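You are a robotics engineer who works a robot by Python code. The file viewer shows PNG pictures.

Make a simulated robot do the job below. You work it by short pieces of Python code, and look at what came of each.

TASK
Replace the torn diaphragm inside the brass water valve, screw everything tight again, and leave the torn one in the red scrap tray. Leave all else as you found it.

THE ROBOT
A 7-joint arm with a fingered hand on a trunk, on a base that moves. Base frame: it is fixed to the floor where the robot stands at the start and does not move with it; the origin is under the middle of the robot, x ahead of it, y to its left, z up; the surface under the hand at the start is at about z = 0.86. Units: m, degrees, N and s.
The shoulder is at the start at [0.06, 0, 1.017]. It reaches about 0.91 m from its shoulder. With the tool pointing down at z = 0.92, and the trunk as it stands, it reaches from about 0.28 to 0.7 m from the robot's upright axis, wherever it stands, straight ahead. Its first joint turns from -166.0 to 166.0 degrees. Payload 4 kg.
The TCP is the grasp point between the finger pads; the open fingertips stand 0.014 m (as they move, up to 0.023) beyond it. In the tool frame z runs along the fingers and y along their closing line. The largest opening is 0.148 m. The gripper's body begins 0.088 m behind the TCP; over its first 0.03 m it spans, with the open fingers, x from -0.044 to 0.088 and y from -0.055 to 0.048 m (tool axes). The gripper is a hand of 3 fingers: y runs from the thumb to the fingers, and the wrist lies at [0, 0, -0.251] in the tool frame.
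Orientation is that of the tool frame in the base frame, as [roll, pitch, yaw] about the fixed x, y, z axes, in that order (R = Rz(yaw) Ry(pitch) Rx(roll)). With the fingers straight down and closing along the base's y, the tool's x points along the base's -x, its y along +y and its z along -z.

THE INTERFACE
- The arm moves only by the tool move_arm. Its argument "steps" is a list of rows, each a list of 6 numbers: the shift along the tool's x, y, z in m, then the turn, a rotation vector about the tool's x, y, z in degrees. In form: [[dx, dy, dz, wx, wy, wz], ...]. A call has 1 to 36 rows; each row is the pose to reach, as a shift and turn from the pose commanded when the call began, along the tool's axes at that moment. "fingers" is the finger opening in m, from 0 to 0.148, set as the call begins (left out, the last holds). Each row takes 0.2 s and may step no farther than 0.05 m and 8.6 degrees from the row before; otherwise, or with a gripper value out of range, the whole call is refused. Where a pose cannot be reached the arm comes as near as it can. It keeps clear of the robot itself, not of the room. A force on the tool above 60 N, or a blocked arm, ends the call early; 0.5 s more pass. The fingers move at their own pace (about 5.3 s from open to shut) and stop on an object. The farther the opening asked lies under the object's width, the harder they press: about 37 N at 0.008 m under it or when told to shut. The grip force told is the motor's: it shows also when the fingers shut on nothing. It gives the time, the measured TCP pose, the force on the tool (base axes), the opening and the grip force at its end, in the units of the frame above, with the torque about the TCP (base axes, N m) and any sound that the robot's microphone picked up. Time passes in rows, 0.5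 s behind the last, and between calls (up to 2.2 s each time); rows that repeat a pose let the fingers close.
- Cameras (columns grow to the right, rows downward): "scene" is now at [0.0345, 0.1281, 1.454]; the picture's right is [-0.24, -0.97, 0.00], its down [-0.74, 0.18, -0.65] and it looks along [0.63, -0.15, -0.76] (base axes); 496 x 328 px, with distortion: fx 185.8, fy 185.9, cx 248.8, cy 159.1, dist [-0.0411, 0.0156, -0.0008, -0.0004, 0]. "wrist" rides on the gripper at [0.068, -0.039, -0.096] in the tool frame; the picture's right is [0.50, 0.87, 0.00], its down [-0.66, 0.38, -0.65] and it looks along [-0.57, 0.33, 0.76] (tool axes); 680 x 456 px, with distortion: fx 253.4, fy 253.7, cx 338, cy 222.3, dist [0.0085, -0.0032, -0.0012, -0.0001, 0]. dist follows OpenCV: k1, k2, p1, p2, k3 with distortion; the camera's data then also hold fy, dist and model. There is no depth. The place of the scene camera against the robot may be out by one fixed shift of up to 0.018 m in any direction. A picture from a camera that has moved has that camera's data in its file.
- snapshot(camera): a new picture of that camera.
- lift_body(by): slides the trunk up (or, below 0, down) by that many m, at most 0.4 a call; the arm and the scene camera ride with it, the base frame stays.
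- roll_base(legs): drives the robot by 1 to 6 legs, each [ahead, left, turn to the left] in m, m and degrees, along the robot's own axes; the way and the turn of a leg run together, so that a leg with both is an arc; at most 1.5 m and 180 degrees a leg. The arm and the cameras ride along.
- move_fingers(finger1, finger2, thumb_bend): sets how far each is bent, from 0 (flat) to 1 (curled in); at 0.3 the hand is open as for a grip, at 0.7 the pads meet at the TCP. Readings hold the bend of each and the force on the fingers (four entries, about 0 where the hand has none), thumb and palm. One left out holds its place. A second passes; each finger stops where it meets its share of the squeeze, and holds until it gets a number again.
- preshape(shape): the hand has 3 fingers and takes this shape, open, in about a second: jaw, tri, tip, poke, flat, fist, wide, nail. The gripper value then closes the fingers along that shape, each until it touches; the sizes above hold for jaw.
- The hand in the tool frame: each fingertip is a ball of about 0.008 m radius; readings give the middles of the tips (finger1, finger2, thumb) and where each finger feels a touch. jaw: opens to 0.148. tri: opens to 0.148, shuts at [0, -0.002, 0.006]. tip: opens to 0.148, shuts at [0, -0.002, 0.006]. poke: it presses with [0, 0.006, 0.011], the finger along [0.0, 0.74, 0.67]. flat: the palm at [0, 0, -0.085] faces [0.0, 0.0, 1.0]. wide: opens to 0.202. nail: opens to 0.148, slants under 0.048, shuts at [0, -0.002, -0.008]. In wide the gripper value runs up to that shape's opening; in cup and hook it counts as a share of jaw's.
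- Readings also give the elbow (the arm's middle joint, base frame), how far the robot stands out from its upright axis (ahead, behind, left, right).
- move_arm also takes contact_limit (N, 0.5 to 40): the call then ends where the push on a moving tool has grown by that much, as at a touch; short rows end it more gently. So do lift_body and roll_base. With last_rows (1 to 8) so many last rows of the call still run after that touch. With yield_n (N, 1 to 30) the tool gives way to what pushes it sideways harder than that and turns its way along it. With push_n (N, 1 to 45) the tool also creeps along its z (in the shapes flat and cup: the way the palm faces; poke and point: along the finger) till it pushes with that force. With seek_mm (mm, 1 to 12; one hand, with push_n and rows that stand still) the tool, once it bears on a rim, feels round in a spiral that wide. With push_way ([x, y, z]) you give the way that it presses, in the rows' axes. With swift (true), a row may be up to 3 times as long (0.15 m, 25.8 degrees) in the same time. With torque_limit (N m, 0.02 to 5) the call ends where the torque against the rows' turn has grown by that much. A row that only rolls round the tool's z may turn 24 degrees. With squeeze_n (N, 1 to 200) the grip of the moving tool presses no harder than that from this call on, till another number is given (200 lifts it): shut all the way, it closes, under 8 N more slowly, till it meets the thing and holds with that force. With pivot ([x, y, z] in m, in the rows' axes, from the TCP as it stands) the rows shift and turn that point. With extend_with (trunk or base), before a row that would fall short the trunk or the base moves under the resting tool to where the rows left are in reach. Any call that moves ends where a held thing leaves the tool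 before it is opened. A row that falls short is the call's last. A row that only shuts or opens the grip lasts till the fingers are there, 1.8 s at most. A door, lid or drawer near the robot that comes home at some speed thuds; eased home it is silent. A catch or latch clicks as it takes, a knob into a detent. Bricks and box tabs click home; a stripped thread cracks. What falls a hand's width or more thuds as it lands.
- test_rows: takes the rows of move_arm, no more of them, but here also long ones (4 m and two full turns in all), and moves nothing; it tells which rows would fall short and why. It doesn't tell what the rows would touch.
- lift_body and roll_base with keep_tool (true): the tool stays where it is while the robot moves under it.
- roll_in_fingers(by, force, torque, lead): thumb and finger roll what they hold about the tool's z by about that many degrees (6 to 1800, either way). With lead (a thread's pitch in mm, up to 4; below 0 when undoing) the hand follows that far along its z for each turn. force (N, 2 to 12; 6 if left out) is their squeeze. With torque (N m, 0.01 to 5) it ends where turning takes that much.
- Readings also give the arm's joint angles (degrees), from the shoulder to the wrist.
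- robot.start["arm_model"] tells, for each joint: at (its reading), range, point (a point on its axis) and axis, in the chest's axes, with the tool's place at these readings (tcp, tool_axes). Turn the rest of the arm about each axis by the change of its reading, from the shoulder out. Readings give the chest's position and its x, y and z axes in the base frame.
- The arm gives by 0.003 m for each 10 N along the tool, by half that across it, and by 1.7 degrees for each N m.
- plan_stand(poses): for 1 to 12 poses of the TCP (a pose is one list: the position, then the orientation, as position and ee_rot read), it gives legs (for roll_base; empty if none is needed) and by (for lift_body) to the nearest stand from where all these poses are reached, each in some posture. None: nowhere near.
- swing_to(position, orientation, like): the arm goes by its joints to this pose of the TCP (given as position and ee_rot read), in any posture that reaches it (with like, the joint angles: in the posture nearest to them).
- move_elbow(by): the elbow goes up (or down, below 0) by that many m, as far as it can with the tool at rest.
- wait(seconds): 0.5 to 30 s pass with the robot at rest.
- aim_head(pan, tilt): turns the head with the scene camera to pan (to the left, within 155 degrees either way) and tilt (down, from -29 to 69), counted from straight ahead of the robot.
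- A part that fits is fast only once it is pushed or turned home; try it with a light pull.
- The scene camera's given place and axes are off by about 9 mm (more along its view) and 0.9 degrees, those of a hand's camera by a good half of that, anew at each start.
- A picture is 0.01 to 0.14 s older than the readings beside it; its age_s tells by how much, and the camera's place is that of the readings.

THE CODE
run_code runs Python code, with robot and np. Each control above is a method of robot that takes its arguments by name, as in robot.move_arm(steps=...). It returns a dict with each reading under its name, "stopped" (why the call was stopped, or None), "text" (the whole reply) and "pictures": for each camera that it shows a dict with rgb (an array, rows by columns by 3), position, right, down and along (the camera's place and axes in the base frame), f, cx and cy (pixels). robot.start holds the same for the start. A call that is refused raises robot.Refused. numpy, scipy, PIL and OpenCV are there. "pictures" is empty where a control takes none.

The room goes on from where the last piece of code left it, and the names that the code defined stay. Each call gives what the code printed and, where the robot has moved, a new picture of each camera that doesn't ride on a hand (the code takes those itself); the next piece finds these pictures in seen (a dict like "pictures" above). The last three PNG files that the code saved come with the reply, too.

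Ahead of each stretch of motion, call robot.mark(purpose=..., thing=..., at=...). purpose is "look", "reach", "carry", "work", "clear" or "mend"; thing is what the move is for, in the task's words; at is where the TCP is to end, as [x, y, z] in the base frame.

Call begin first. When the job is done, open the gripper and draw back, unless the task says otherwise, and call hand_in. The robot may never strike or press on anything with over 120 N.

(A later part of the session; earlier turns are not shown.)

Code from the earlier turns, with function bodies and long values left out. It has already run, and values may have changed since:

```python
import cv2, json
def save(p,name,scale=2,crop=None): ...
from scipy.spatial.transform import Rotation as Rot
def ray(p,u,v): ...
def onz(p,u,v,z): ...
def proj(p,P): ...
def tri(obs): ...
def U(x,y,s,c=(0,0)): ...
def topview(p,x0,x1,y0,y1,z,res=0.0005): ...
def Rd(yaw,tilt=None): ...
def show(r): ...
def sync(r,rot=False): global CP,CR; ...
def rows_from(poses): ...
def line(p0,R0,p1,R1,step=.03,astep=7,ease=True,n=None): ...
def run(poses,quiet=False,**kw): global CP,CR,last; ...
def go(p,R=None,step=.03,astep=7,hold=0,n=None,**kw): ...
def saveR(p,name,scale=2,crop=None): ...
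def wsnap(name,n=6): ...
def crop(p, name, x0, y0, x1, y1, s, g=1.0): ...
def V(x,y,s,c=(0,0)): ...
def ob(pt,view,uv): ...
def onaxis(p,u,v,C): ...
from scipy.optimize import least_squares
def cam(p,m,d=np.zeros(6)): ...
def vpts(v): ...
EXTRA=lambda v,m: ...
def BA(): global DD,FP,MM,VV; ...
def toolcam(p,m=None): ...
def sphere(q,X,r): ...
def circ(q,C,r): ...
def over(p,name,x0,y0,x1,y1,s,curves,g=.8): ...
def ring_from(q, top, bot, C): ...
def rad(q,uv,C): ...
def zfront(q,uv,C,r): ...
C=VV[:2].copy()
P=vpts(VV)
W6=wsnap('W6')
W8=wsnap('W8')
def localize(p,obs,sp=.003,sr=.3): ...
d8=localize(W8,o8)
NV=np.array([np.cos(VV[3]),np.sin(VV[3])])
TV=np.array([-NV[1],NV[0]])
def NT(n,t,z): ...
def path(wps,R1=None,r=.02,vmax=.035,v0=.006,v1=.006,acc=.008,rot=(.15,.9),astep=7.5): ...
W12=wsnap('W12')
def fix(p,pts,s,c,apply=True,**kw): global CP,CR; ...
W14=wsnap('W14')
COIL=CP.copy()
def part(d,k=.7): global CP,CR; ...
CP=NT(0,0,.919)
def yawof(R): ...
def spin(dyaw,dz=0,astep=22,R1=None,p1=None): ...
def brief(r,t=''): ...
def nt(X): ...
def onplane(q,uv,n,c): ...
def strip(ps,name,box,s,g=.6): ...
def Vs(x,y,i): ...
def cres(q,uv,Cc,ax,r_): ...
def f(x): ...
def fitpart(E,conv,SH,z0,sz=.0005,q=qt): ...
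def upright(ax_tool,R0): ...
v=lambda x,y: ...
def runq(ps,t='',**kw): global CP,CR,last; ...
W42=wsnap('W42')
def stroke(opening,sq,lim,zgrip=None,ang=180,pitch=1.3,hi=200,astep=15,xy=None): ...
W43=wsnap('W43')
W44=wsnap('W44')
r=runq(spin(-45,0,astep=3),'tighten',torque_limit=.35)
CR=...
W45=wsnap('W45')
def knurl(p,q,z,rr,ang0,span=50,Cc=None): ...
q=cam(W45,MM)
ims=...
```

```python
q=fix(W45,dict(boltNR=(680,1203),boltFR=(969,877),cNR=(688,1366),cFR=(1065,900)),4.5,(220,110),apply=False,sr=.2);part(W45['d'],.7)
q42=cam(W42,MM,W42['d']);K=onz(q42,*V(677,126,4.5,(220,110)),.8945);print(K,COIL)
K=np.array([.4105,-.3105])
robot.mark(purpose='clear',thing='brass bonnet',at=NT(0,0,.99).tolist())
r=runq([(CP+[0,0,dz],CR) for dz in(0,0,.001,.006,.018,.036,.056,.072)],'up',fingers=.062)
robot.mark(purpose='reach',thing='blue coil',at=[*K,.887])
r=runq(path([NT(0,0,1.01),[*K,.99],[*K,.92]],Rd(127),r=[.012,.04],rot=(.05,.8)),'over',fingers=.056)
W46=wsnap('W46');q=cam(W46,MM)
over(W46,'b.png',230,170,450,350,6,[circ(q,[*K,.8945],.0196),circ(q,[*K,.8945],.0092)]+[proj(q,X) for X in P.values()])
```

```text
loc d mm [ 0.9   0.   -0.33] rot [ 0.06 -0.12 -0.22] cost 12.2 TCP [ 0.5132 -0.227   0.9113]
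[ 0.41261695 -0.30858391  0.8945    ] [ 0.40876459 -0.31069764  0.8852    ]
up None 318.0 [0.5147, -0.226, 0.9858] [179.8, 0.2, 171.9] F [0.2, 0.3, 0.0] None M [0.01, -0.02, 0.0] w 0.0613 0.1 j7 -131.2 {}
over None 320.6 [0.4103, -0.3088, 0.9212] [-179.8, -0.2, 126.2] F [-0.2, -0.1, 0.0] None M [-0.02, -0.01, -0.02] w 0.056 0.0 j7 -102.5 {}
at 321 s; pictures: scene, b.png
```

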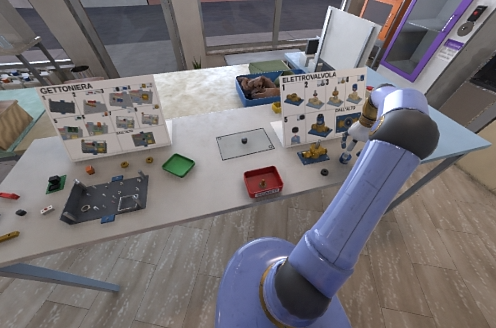

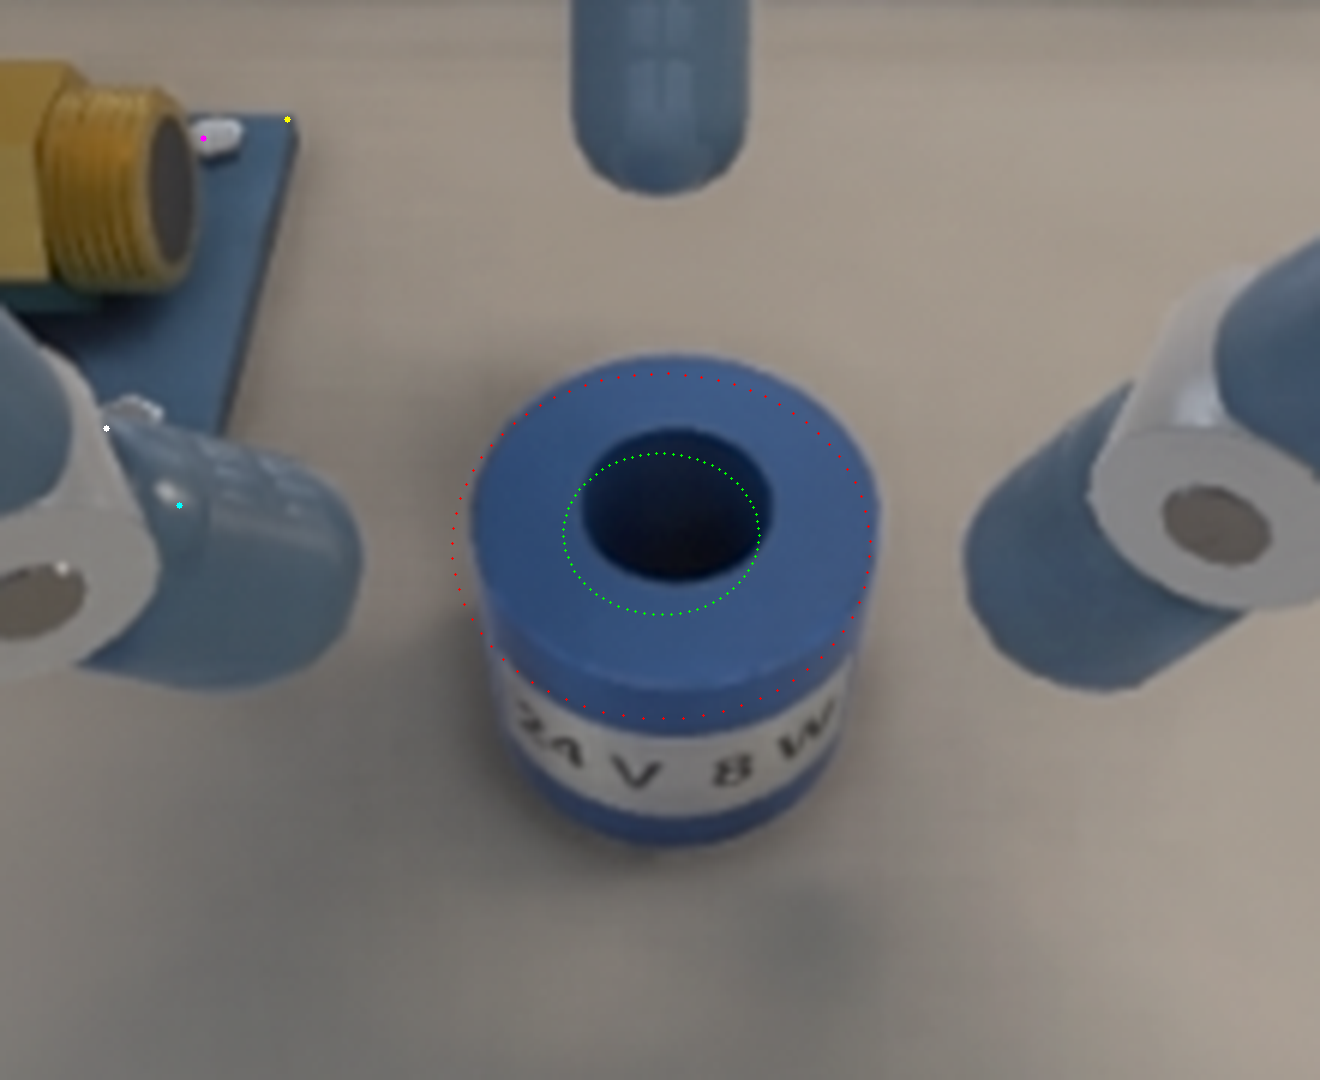

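```python
CR=Rot.from_euler('xyz',[-179.75,-.15,126.2],degrees=True);W46['CR']=CR;q=cam(W46,MM)
v=lambda x,y:V(x,y,6,(230,170))
def fitcirc(q,sets,z0,sz=.001):
    def f(x): return [(np.linalg.norm(onz(q,*uv,x[2])[:2]-x[:2])-r_)/.0002 for r_,uvs in sets for uv in uvs]+[(x[2]-z0)/sz]
    c0=np.mean([onz(q,*uv,z0) for uv in sets[0][1]],0);s=least_squares(f,c0,x_scale=.001);print('circle',s.x.round(4),round(2*s.cost,1));return s.x
X=fitcirc(q,[(.0196,[v(470,520),v(881,520),v(677,353),v(675,689)]),(.0092,[v(581,505),v(774,505),v(678,427),v(677,583)])],.8928)
K=X[:2]
r=runq(line(CP,CR,[*K,.8855],Rd(127),step=.012),'down',fingers=.048)
r=runq([(CP.copy(),CR)]*2,'grip',fingers=0,squeeze_n=10);print(r['fingertips'],r['finger forces'])
W47=wsnap('W47')
if .032<r['grip_width']<.042 and r['grip_force']>4:
    robot.mark(purpose='carry',thing='blue coil',at=NT(0,0,.94).tolist())
    r=runq(path([[*K,1.01],NT(0,0,1.02),NT(0,0,.997)],Rd(127),r=[.045,.015]),'carry')
    W48=wsnap('W48');q=cam(W48,MM)
    over(W48,'b.png',230,150,450,400,5,[proj(q,X) for X in P.values()])
    strip([W47,W48,W14],'a.png',(285,175,395,295),5,.7)
```

```text
circle [ 0.413  -0.3133  0.8939] 9.2
down None 322.0 [0.4137, -0.3111, 0.8866] [179.4, 0.1, 126.8] F [-0.4, -0.4, 0.2] None M [0.0, 0.0, -0.01] w 0.0479 0.0 j7 -103.0 {}
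grip None 323.4 [0.4137, -0.3112, 0.8865] [179.4, 0.1, 126.8] F [0.0, 0.9, -0.6] [-0.03, -0.1, 0.04] M [-0.01, 0.05, 0.0] w 0.0351 6.8 j7 -103.0 {}
[[0.0226, 0.0146, 0.0064], [-0.0225, 0.0125, 0.0056], [-0.0002, -0.0248, 0.0058]] [6.5, 6.0, 0.0, 0.0, 6.3, 0.0]
carry None 326.2 [0.5119, -0.2264, 0.9996] [179.4, 0.1, 126.8] F [-0.1, 0.4, -1.3] None M [0.03, -0.01, 0.04] w 0.0352 10.7 j7 -90.2 {}
at 326 s; pictures: scene, b.png, a.png
```

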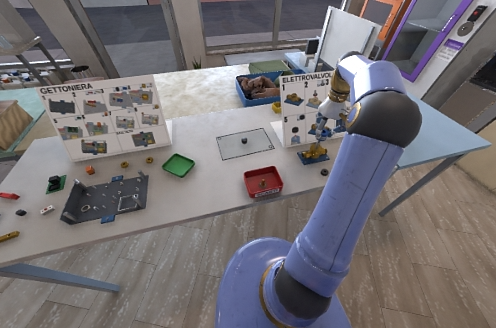

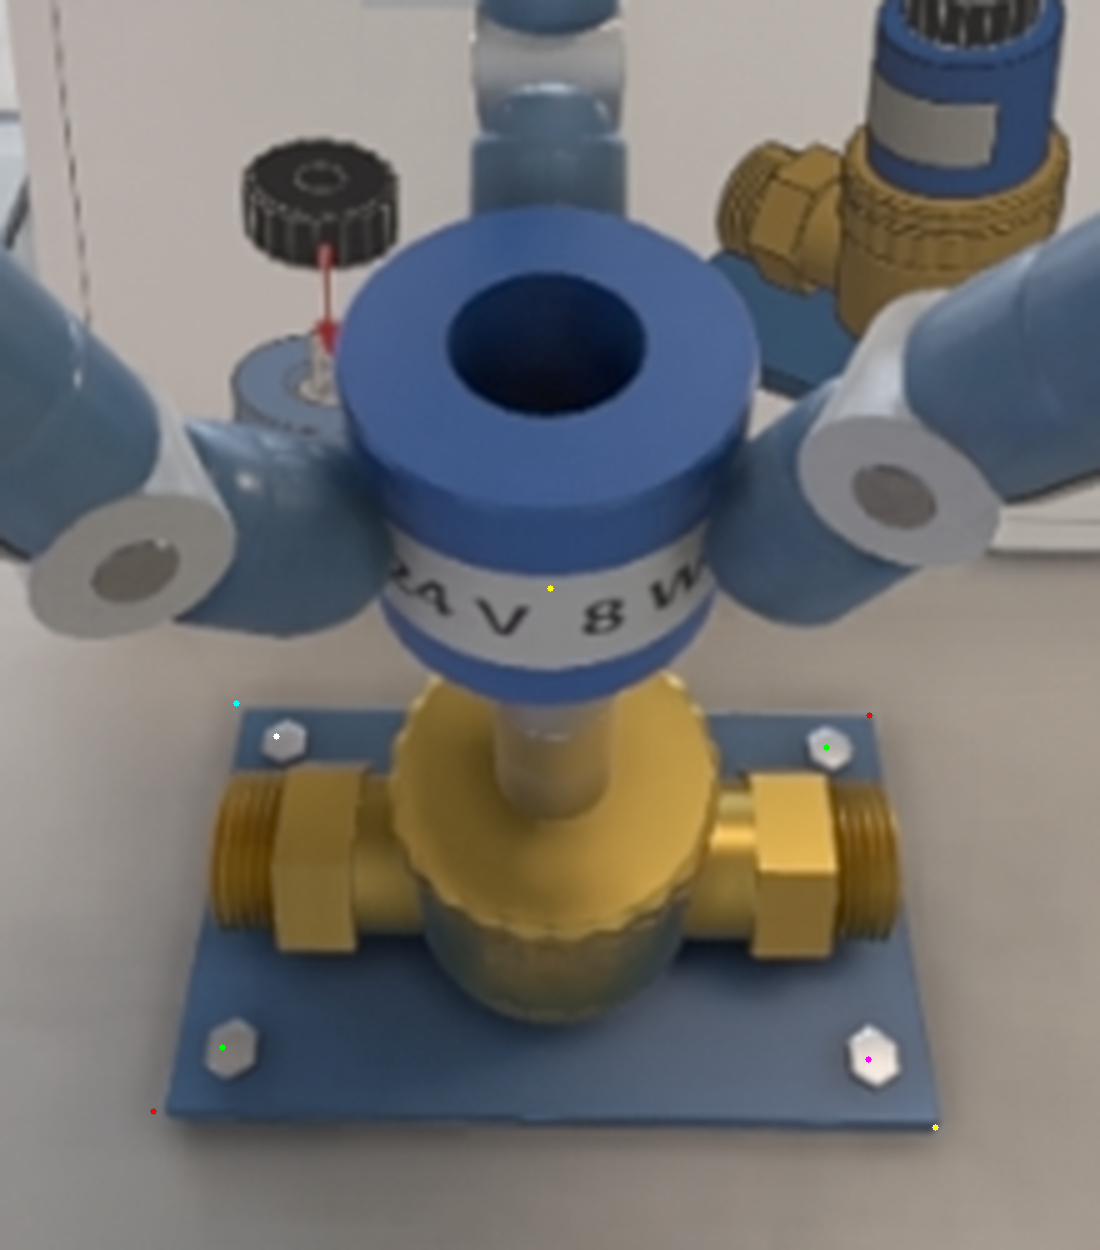

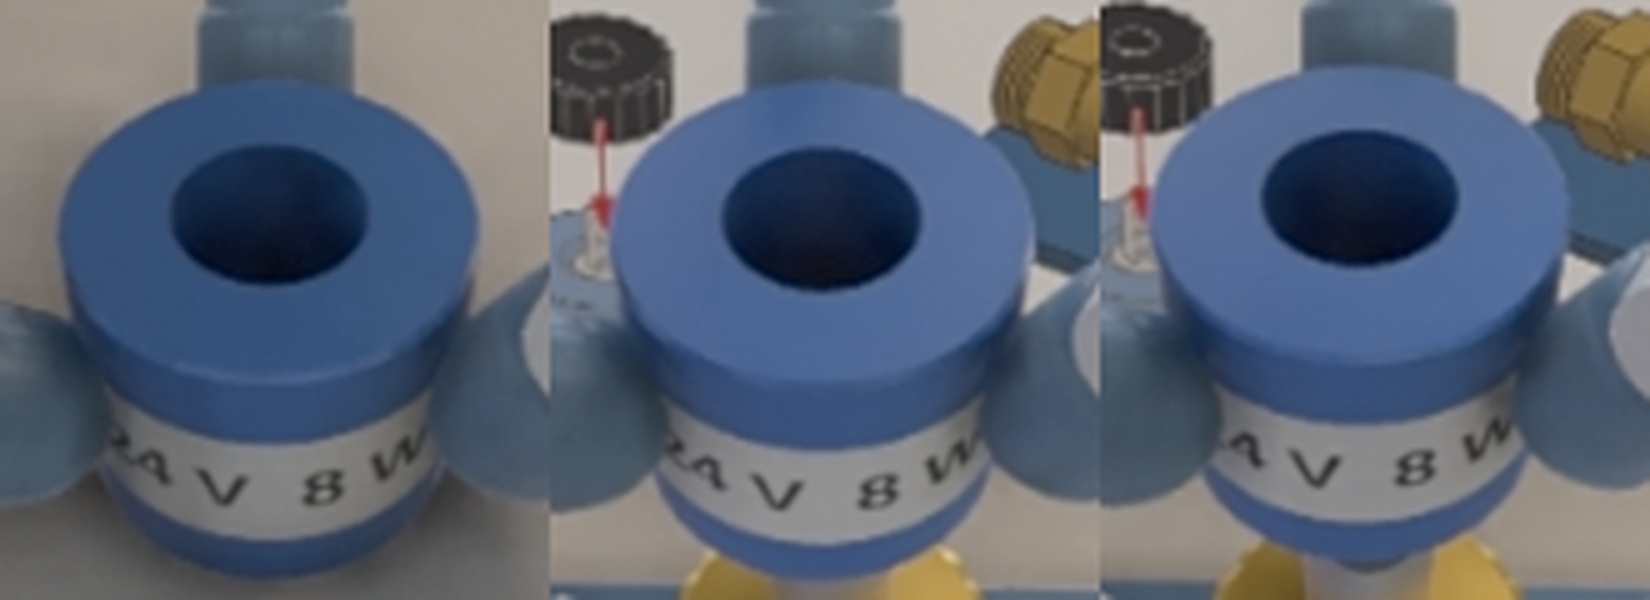

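```python
q=fix(W48,dict(boltNL=(231,1047),boltNR=(874,1055),boltFL=(284,740),boltFR=(829,747),cNL=(164,1109),cNR=(941,1121),cFL=(242,707),cFR=(873,715)),5,(230,150),apply=False)
v=lambda x,y:V(x,y,5,(230,150))
part(W48['d'],1)
X=fitcirc(q,[(.0196,[v(335,358),v(759,358),v(547,205),v(547,508)]),(.0092,[v(448,343),v(646,343),v(547,272),v(547,415)])],CP[2]+.0075,.0005)
print('bottom front',nt(onz(q,*v(548,704),X[2]-.034)),'top',nt(X),'tcp',nt(CP))
q14=cam(W14,MM,W14['d']);c14=W14['CP']+W14['d'][:3]
X14=fitcirc(q14,[(.0196,[v(326,338),v(744,338),v(535,190),v(535,487)]),(.0092,[v(437,323),v(634,323),v(536,254),v(536,392)])],c14[2]+.0075,.0005)
print('W14 bottom front',nt(onz(q14,*v(538,686),X14[2]-.034)),'top',nt(X14),'tcp',nt(c14),'expected offset',-nt([.5115,-.227,0]))
```

```text
loc d mm [-1.11  1.29  1.63] rot [-0.34 -0.23  0.25] cost 12.9 TCP [ 0.5119 -0.2249  0.9986]
circle [ 0.5116 -0.2243  1.0062] 0.8
bottom front [-0.0212  0.0008  0.9722] top [-0.0021  0.0012  1.0062] tcp [-0.0015  0.0007  0.9986]
circle [ 0.5152 -0.2263  1.0036] 4.4
W14 bottom front [-0.0175  0.0002  0.9696] top [0.0021 0.0008 1.0036] tcp [ 0.0001 -0.0008  0.996 ] expected offset [ 0.001   0.0013 -0.    ]
at 326 s; pictures: none, as the robot has not moved
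```

```python
xy=CP[:2]+.0021*NV-.001*TV
ps=[(np.r_[xy,.995],CR)]+line([*xy,.995],CR,[*xy,.947],CR,step=.003,ease=False)+line([*xy,.947],CR,[*xy,.935],CR,step=.0015,ease=False)
r=runq(ps,'lower',contact_limit=5)
if r['stopped']: CP[2]=r['position'][2]-.001
W49=wsnap('W49');q=cam(W49,MM)
over(W49,'b.png',230,150,450,370,6,[proj(q,X) for X in P.values()])
```

```text
lower stopped in row 26: the force on the tool changed by as much as was asked; the commanded pose now lies on the row's line, as far along as the tool got 331.9 [0.5142, -0.2257, 0.9403] [179.5, 0.1, 126.8] F [0.3, -0.1, 1.0] None M [-0.03, 0.0, 0.0] w 0.0365 9.5 j7 -89.6 {}
at 332 s; pictures: scene, b.png
```

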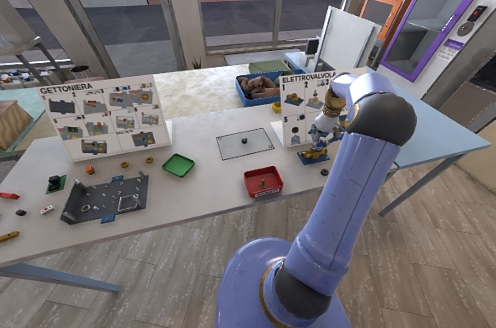

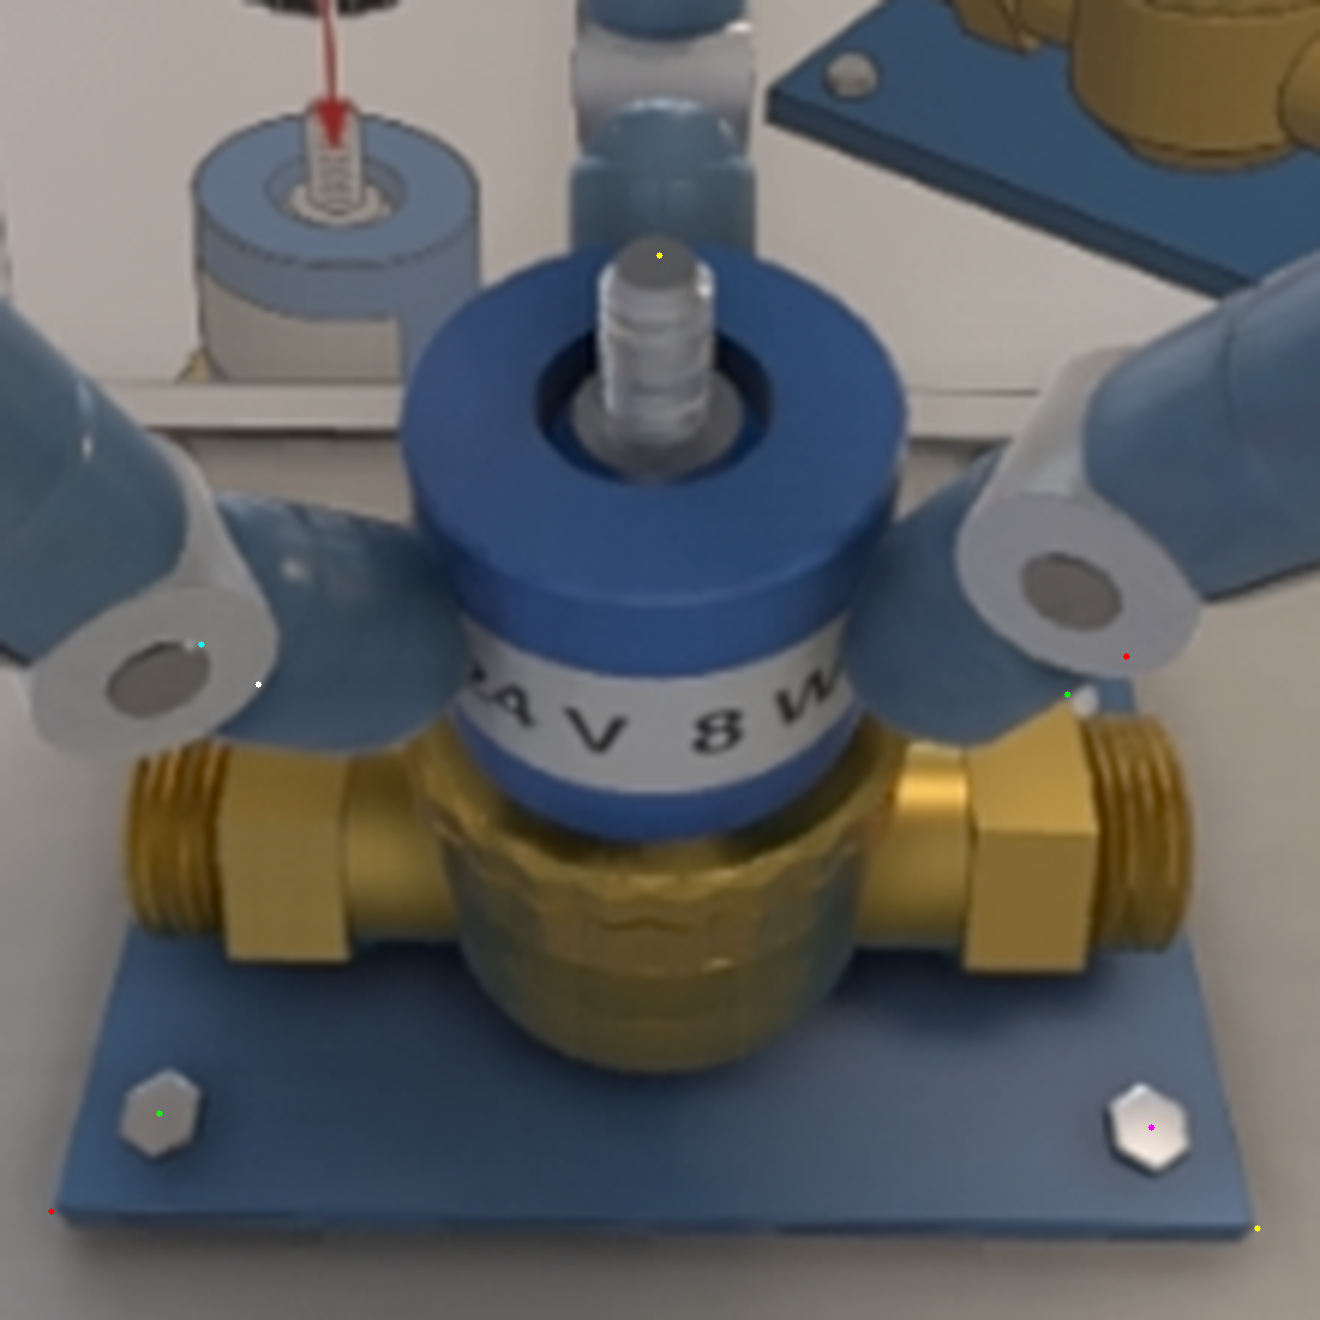

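```python
q=fix(W49,dict(boltNL=(162,1112),boltNR=(1149,1127),cNL=(56,1206),cNR=(1254,1227),stud=(656,264)),6,(230,150),apply=False);part(W49['d'],.8)
robot.mark(purpose='clear',thing='blue coil',at=NT(0,0,.975).tolist())
r=runq([(CP+[0,0,dz],CR) for dz in(0,0,.001,.006,.018,.035)],'up',fingers=.054)
W50=wsnap('W50')
N=np.array([.4266,-.1866])
robot.mark(purpose='reach',thing='black nut',at=[*N,.8752])
r=runq(path([NT(0,0,1.005),[*N,1.0],[*N,.898]],Rd(180),r=[.015,.035],rot=(.0,.65)),'over',fingers=.044)
W51=wsnap('W51');q=cam(W51,MM)
over(W51,'b.png',230,170,450,350,6,[circ(q,[*N,.8728],.0132),circ(q,[*N,.8728],.0042)]+[proj(q,X) for X in P.values()])
strip([W50,W12],'a.png',(290,220,395,350),7,.7)
```

```text
loc d mm [-0.25 -0.04  0.89] rot [-0.04  0.25 -0.17] cost 3.5 TCP [ 0.5131 -0.2267  0.9402]
up None 334.4 [0.5138, -0.2261, 0.9741] [179.4, 0.1, 126.8] F [0.3, -0.2, -0.4] None M [0.0, 0.03, 0.0] w 0.0549 0.0 j7 -89.9 {}
over None 337.0 [0.4277, -0.1865, 0.897] [179.8, 0.0, 179.7] F [-0.2, 0.0, -0.8] None M [0.0, -0.01, 0.01] w 0.0424 0.1 j7 -145.5 {}
at 337 s; pictures: scene, b.png, a.png
```

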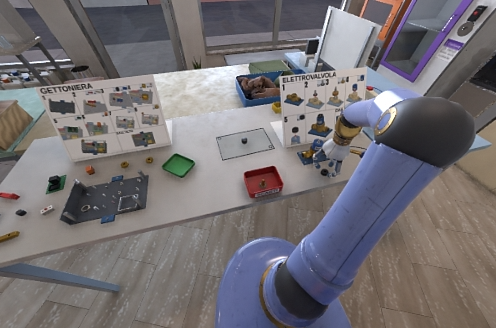

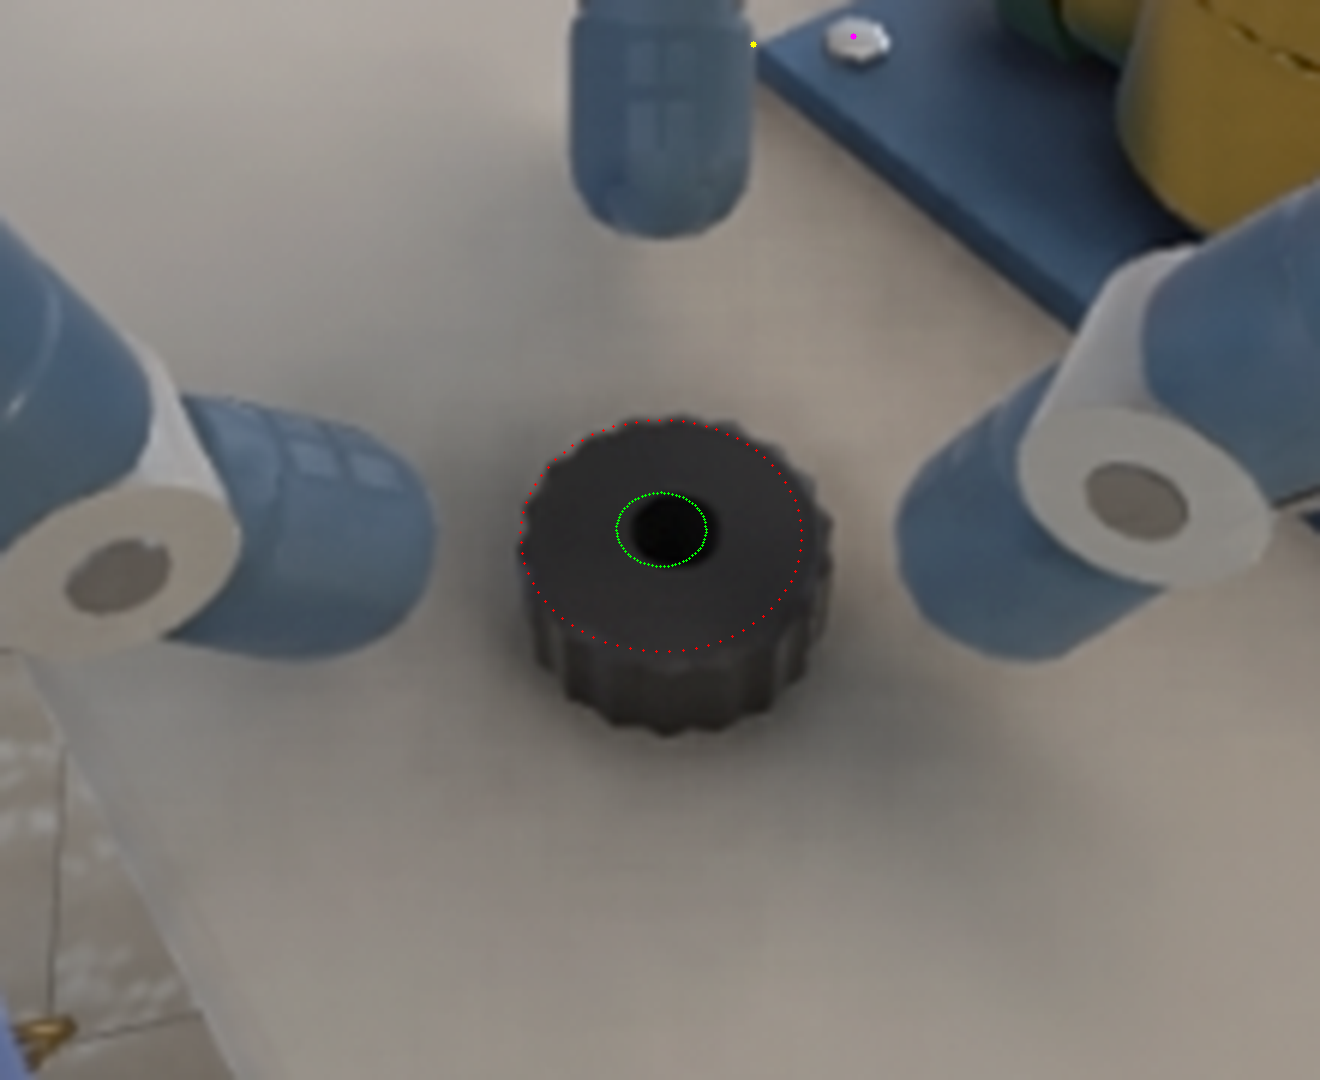

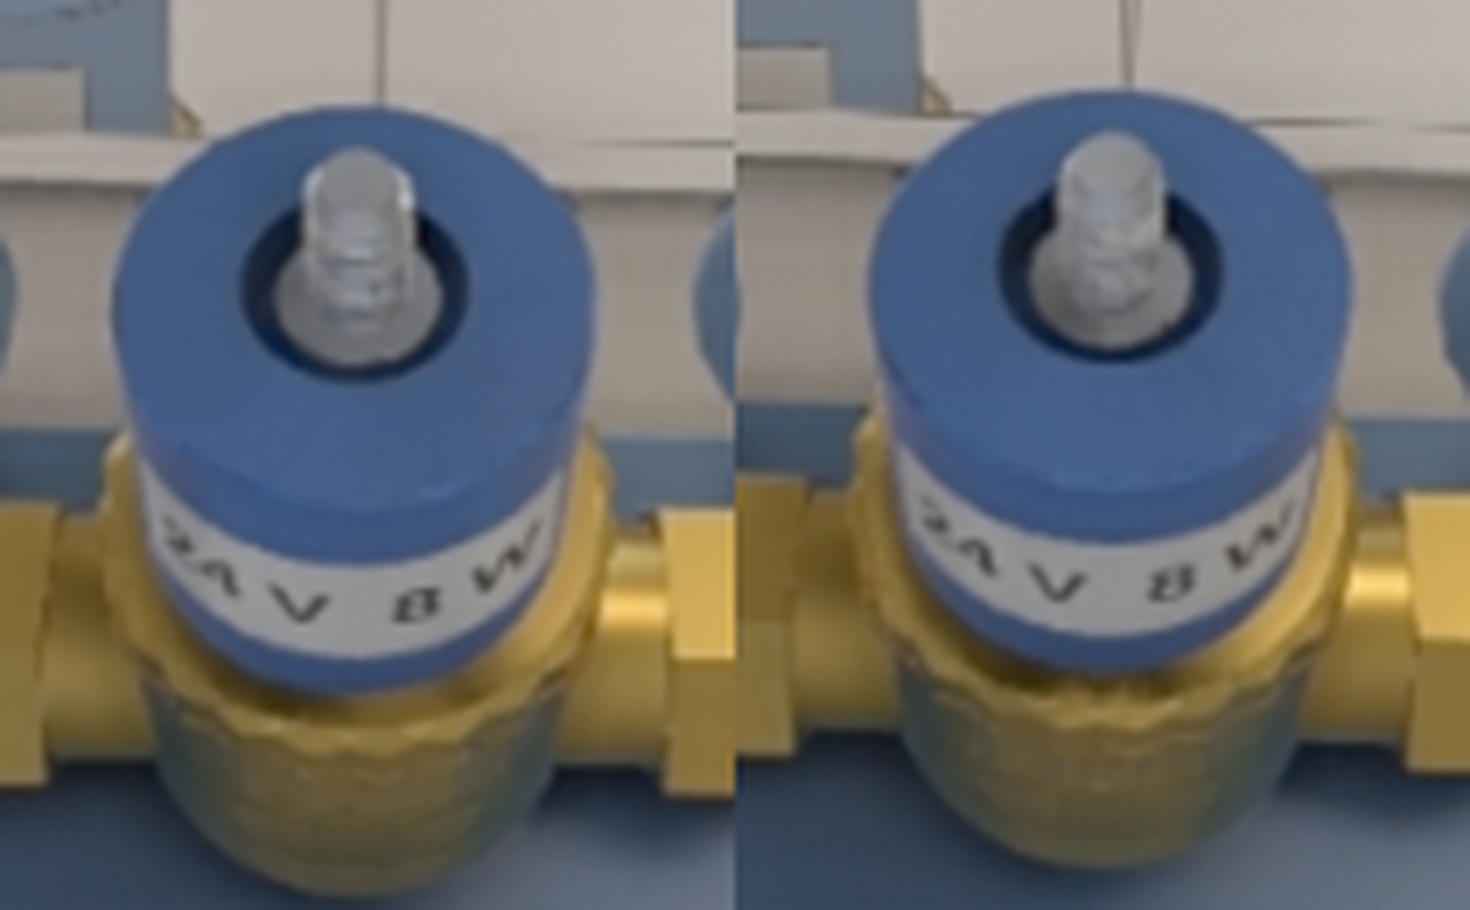

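```python
N=onz(q,*V(675,532,6,(230,170)),.8730)[:2];print(N)
r=runq(line(CP,CR,[*N,.8755],CR,step=.008),'down',fingers=.038,contact_limit=4)
if r['stopped']: CP[2]=r['position'][2]
r=runq([(CP.copy(),CR)]*2,'grip',fingers=0,squeeze_n=9);print(r['fingertips'],r['finger forces'])
W52=wsnap('W52')
if .022<r['grip_width']<.032 and r['grip_force']>4:
    robot.mark(purpose='carry',thing='black nut',at=NT(0,0,.968).tolist())
    r=runq(path([[*N,1.0],NT(0,0,1.005),NT(0,0,.983)],Rd(195),r=[.035,.015],rot=(.4,.9)),'carry')
    W53=wsnap('W53');q=cam(W53,MM)
    over(W53,'b.png',250,200,450,420,6,[proj(q,X) for X in P.values()])
    strip([W52,W53,W6],'a.png',(300,200,380,280),7,.5)
```

```text
[ 0.4267789  -0.18800277]
down None 338.6 [0.4269, -0.1885, 0.8751] [179.8, 0.0, 179.7] F [-1.0, -0.3, 0.1] None M [0.04, -0.02, 0.01] w 0.0377 0.0 j7 -144.8 {}
grip None 339.7 [0.4269, -0.1885, 0.8752] [179.8, 0.0, 179.7] F [0.3, 0.6, 0.2] [0.12, -0.12, 0.19] M [0.0, -0.02, 0.01] w 0.0267 9.0 j7 -144.8 {}
[[0.0172, 0.0104, 0.0049], [-0.0171, 0.0105, 0.0046], [-0.0002, -0.0203, 0.0047]] [7.6, 7.3, 0.1, 0.1, 7.3, 0.0]
carry None 342.2 [0.5139, -0.2255, 0.9833] [179.9, 0.1, -164.8] F [0.2, 0.1, -0.1] None M [-0.01, 0.01, -0.01] w 0.0268 8.7 j7 -154.1 {}
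at 342 s; pictures: scene, b.png, a.png
```

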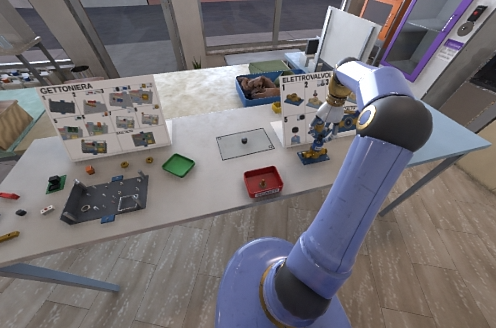

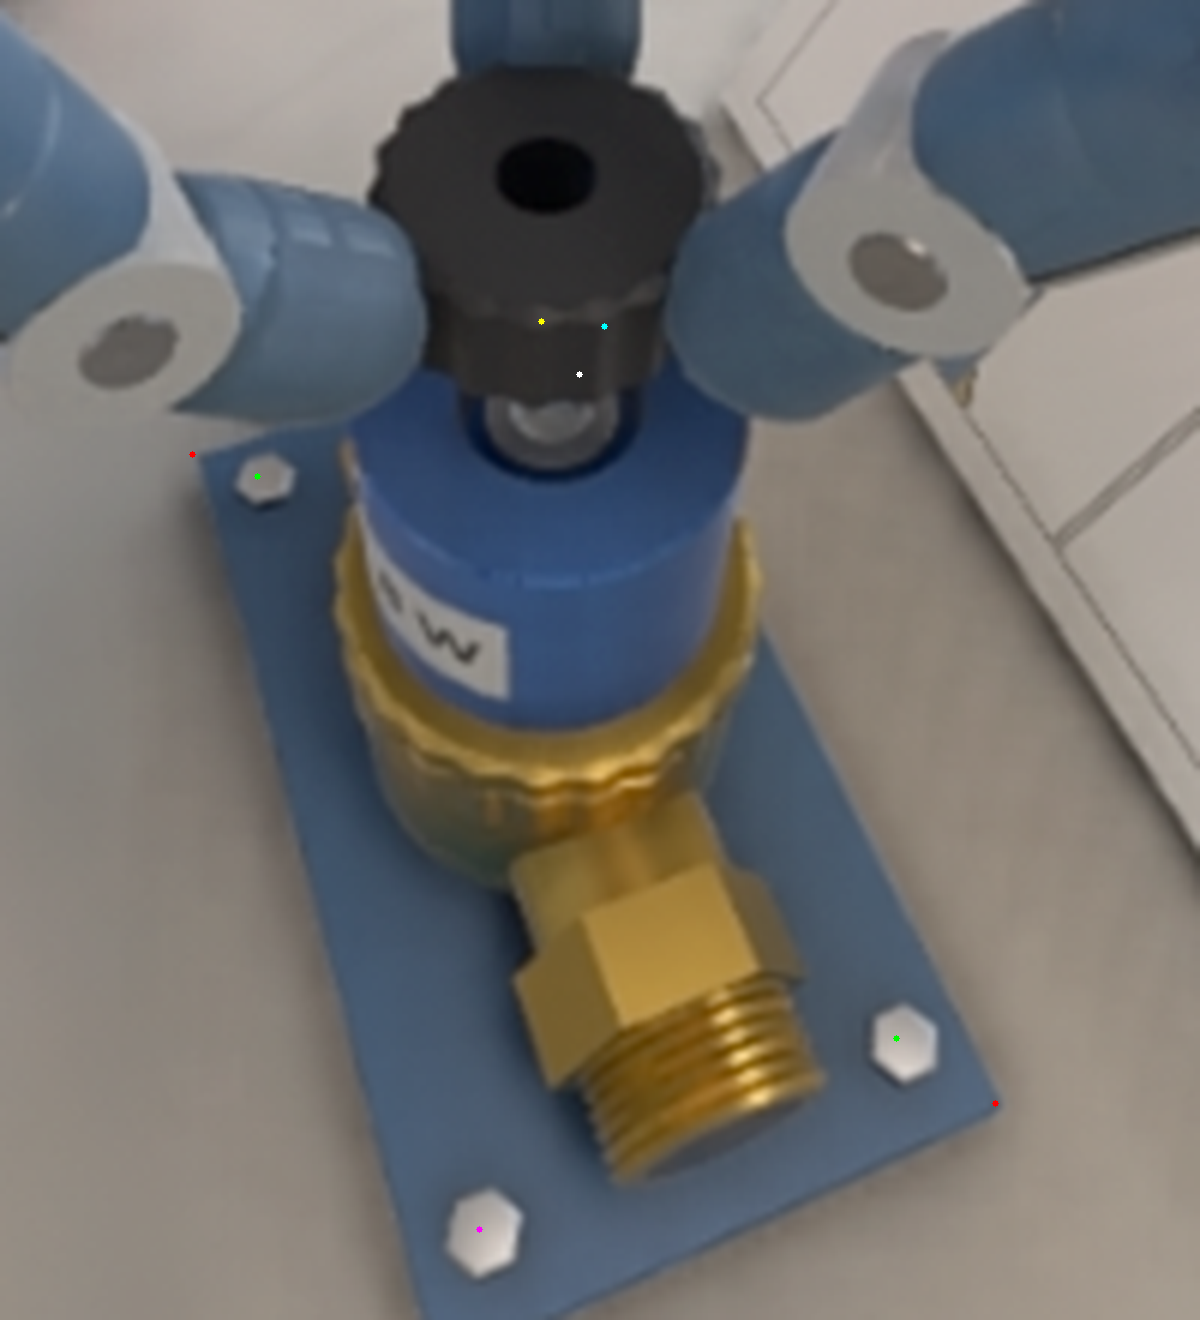

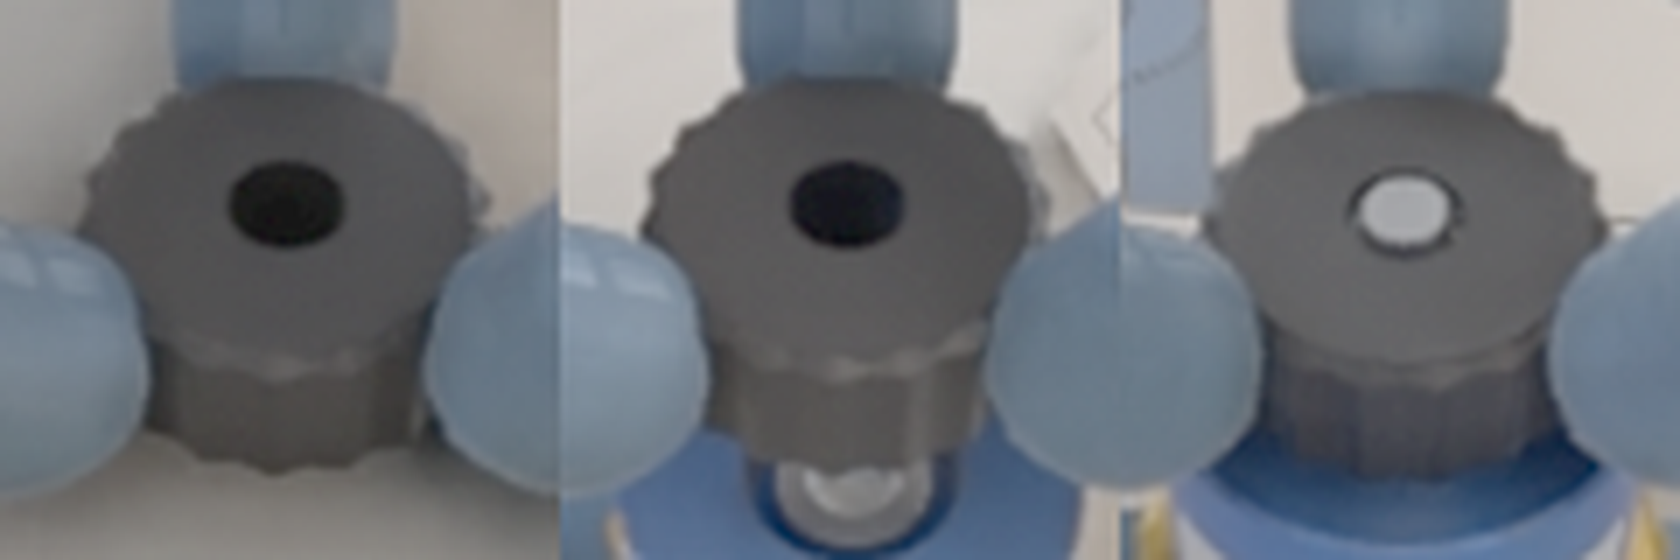

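```python
q=fix(W53,dict(boltNL=(266,478),boltNR=(485,1232),boltFR=(905,1042),cNL=(197,455),cFR=(1003,1106)),6,(250,200),apply=False,sr=.2);part(W53['d'],1)
X=onz(q,*V(546,175,6,(250,200)),CP[2]-.0015);print('nut',X,'tube top',onz(q,*V(552,411,6,(250,200)),.946))
xy=CP[:2]+C-X[:2]
ps=[(np.r_[xy,.980],CR)]+line([*xy,.980],CR,[*xy,.964],CR,step=.001,ease=False)
r=runq(ps,'lower',contact_limit=3)
if r['stopped']: CP[2]=r['position'][2]-.0008
W54=wsnap('W54');q=cam(W54,MM)
over(W54,'b.png',250,200,450,420,6,[proj(q,X) for X in P.values()])
```

```text
loc d mm [-0.49  0.86 -0.01] rot [-0.03 -0.01 -0.13] cost 4.7 TCP [ 0.5125 -0.2253  0.983 ]
nut [ 0.5131606  -0.22506768  0.98148806] tube top [ 0.51379518 -0.22562025  0.946     ]
lower stopped in row 10: the force on the tool changed by as much as was asked; the commanded pose now lies on the row's line, as far along as the tool got 344.8 [0.5145, -0.2259, 0.976] [-180.0, 0.1, -164.8] F [-0.1, 0.3, 2.0] None M [0.03, -0.01, 0.01] w 0.0271 9.1 j7 -153.9 {}
at 345 s; pictures: scene, b.png
```

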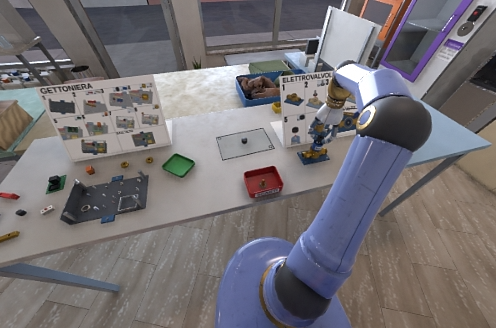

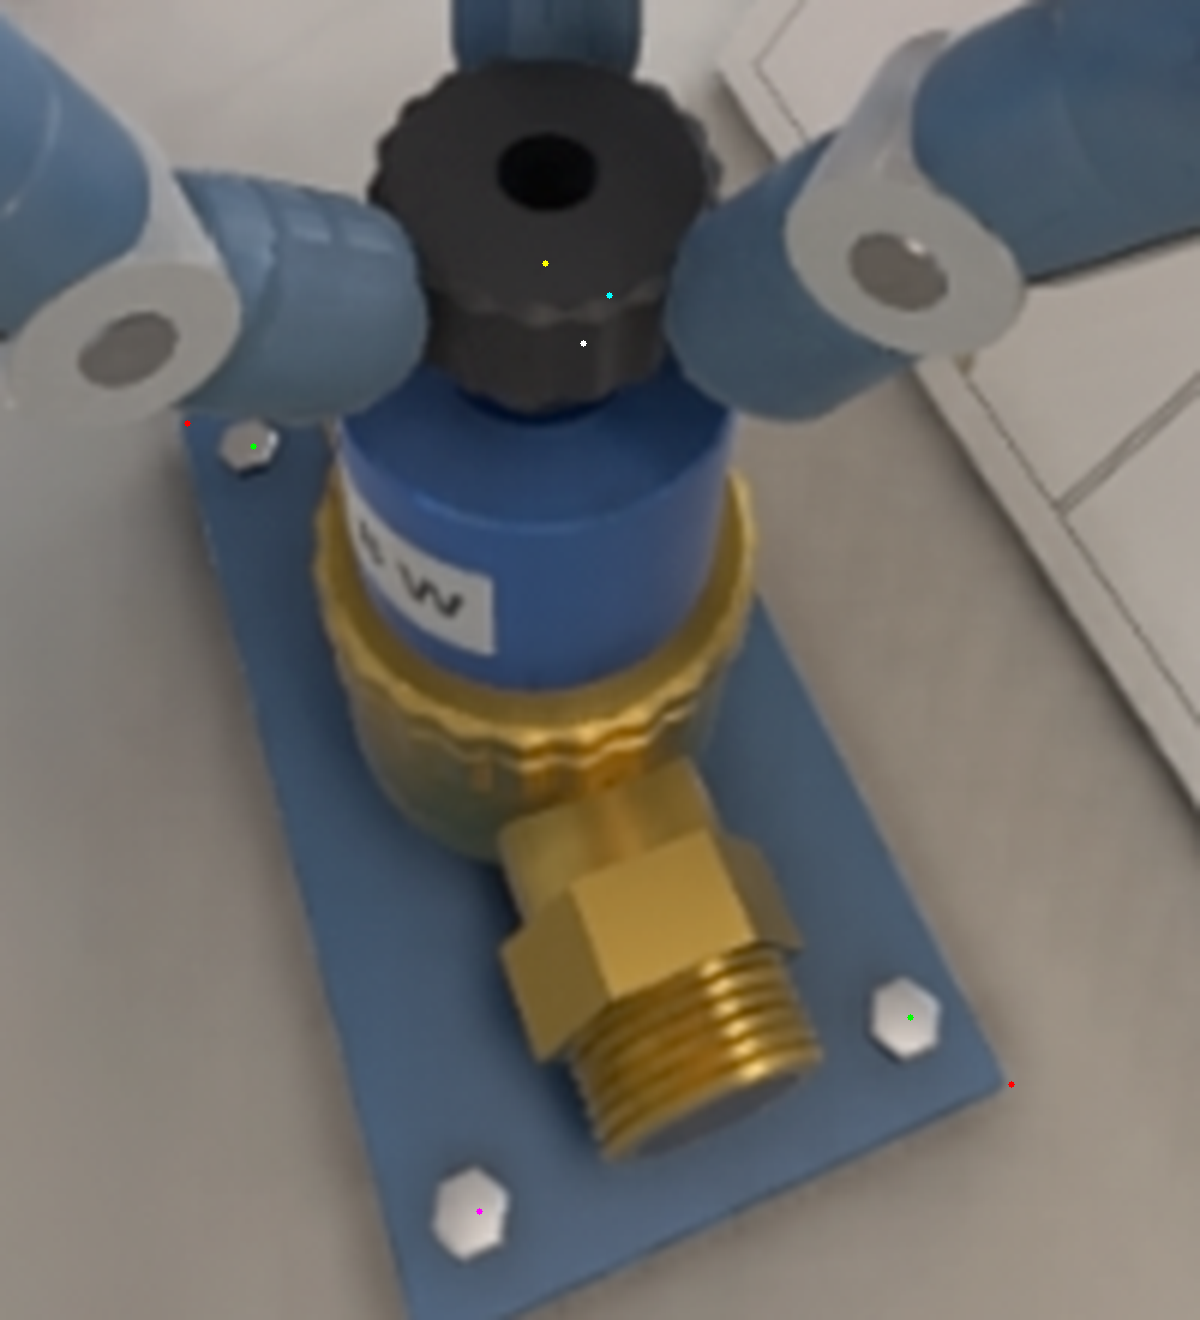

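```python
q=fix(W54,dict(boltNL=(249,446),boltNR=(472,1213),boltFR=(906,1017),cFR=(1006,1085)),6,(250,200),apply=False,sr=.15);part(W54['d'],1)
X=onz(q,*V(547,172,6,(250,200)),CP[2]-.0013);print('nut',X,'off',(X[:2]-C)*1e3)
fw=q['along'][:2]/np.linalg.norm(q['along'][:2]);print('forward',fw,(X[:2]-C)@fw*1e3,'left',(X[:2]-C)@[-fw[1],fw[0]]*1e3)
```

```text
loc d mm [ 0.56 -0.38 -0.24] rot [-0.02 -0.01 -0.01] cost 1.6 TCP [ 0.5128 -0.2268  0.975 ]
nut [ 0.51369106 -0.22651393  0.97365794] off [ 0.72486862 -0.32680037]
forward [0.71744864 0.69661141] 0.2924031326862225 left -0.7394142288530837
at 345 s; pictures: none, as the robot has not moved
```

```python
robot.mark(purpose='work',thing='black nut',at=NT(0,0,.9635).tolist())
p1=CP+np.r_[.0007*np.array([-fw[1],fw[0]]),0]
r=runq([(p1,CR)]*8,'press',push_n=4)
CP[2]=r['position'][2]-.0015
W55=wsnap('W55');q=cam(W55,MM)
over(W55,'b.png',250,200,450,420,6,[proj(q,X) for X in P.values()])
```

```text
press None 346.8 [0.5129, -0.2269, 0.9699] [-180.0, 0.2, -164.8] F [1.1, 1.0, 0.3] [0.6, 1.43, 1.33] M [0.03, -0.01, 0.03] w 0.0261 9.2 j7 -153.9 {}
at 347 s; pictures: scene, b.png
```

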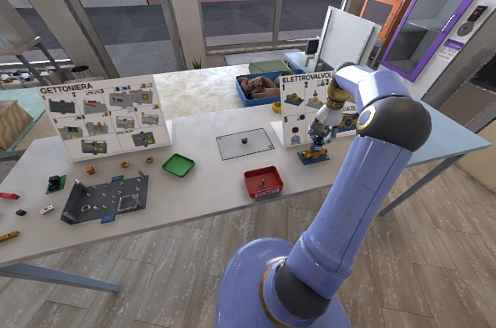

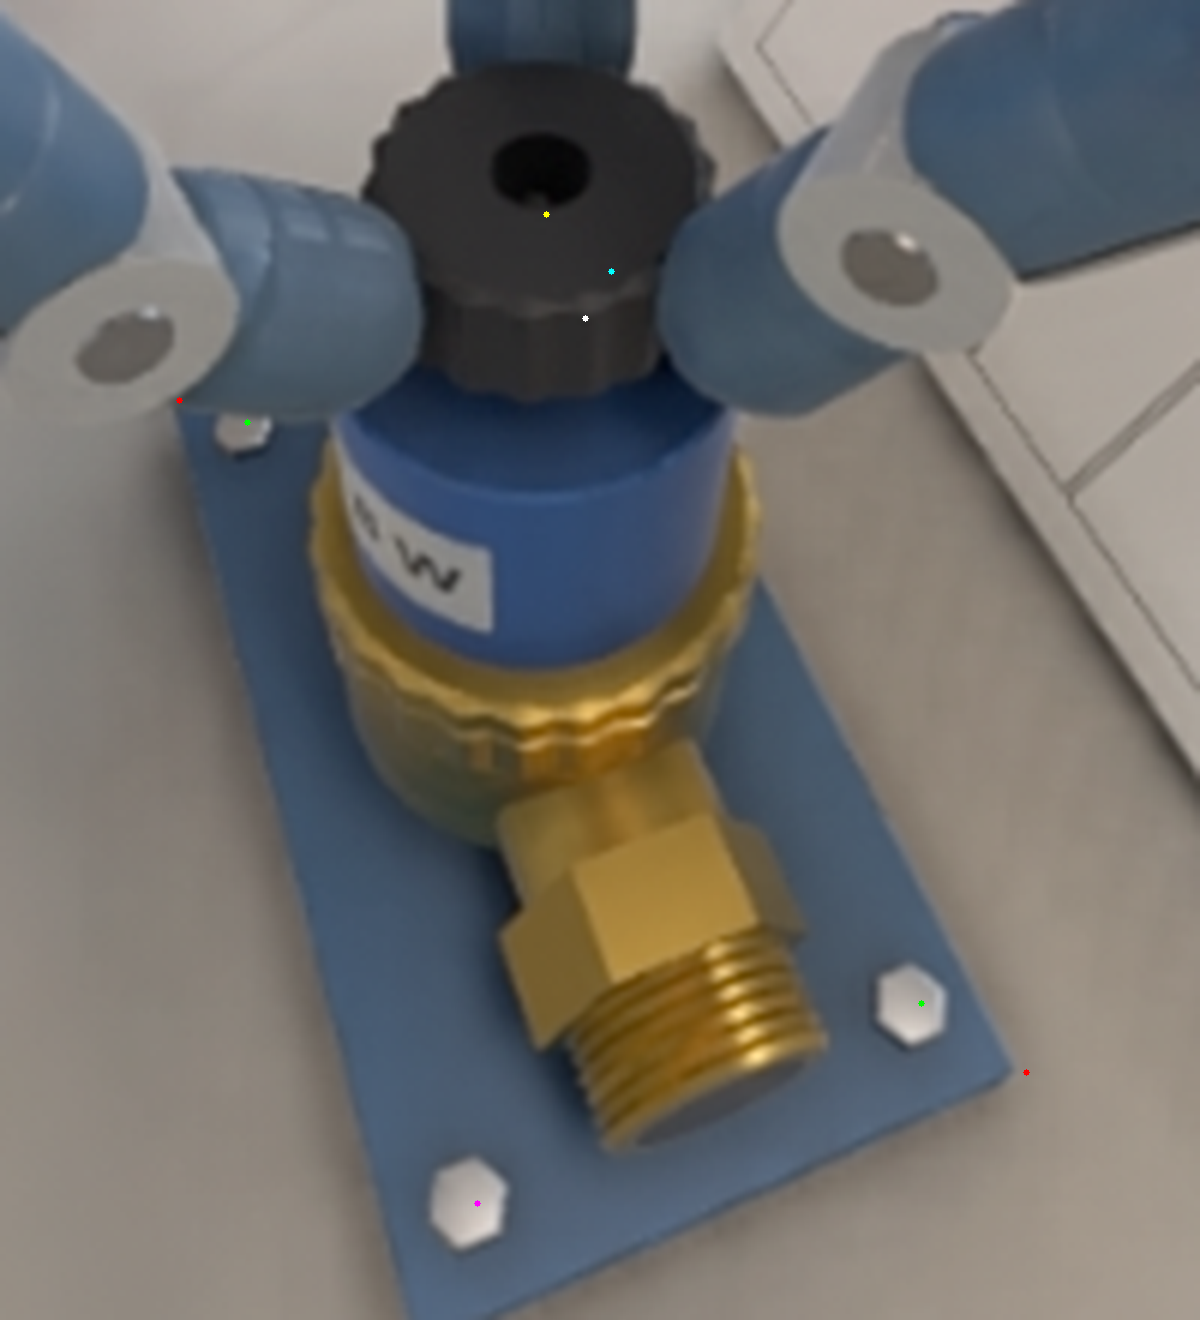

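```python
q=fix(W55,dict(boltNR=(469,1202),boltFR=(912,1004),cFR=(1015,1072),boltNL=(244,426)),6,(250,200),apply=False,sr=.15);part(W55['d'],1)
p1=CP+[.0001,.0003,0]
r=runq([(p1,CR)]*6,'press',push_n=4)
CP[2]=r['position'][2]-.0018
if r['ft_force'][2]>2:
    r=runq(spin(-175,-.0003,astep=15),'turn',torque_limit=.25)
W56=wsnap('W56');q=cam(W56,MM)
over(W56,'b.png',250,200,450,420,6,[proj(q,X) for X in P.values()])
```

```text
loc d mm [ 0.37 -0.84  1.49] rot [-0.02 -0.01 -0.03] cost 1.2 TCP [ 0.5127 -0.2272  0.9699]
press None 348.1 [0.5145, -0.2282, 0.9654] [-180.0, 0.2, -164.8] F [1.9, 1.9, 5.3] [0.98, 1.58, 1.76] M [0.0, -0.05, 0.02] w 0.0261 9.4 j7 -153.8 {}
turn None 351.2 [0.5142, -0.2283, 0.9649] [-180.0, -0.2, 20.0] F [1.5, 2.4, 2.9] None M [0.03, -0.02, 0.02] w 0.0264 9.2 j7 7.6 {}
at 351 s; pictures: scene, b.png
```

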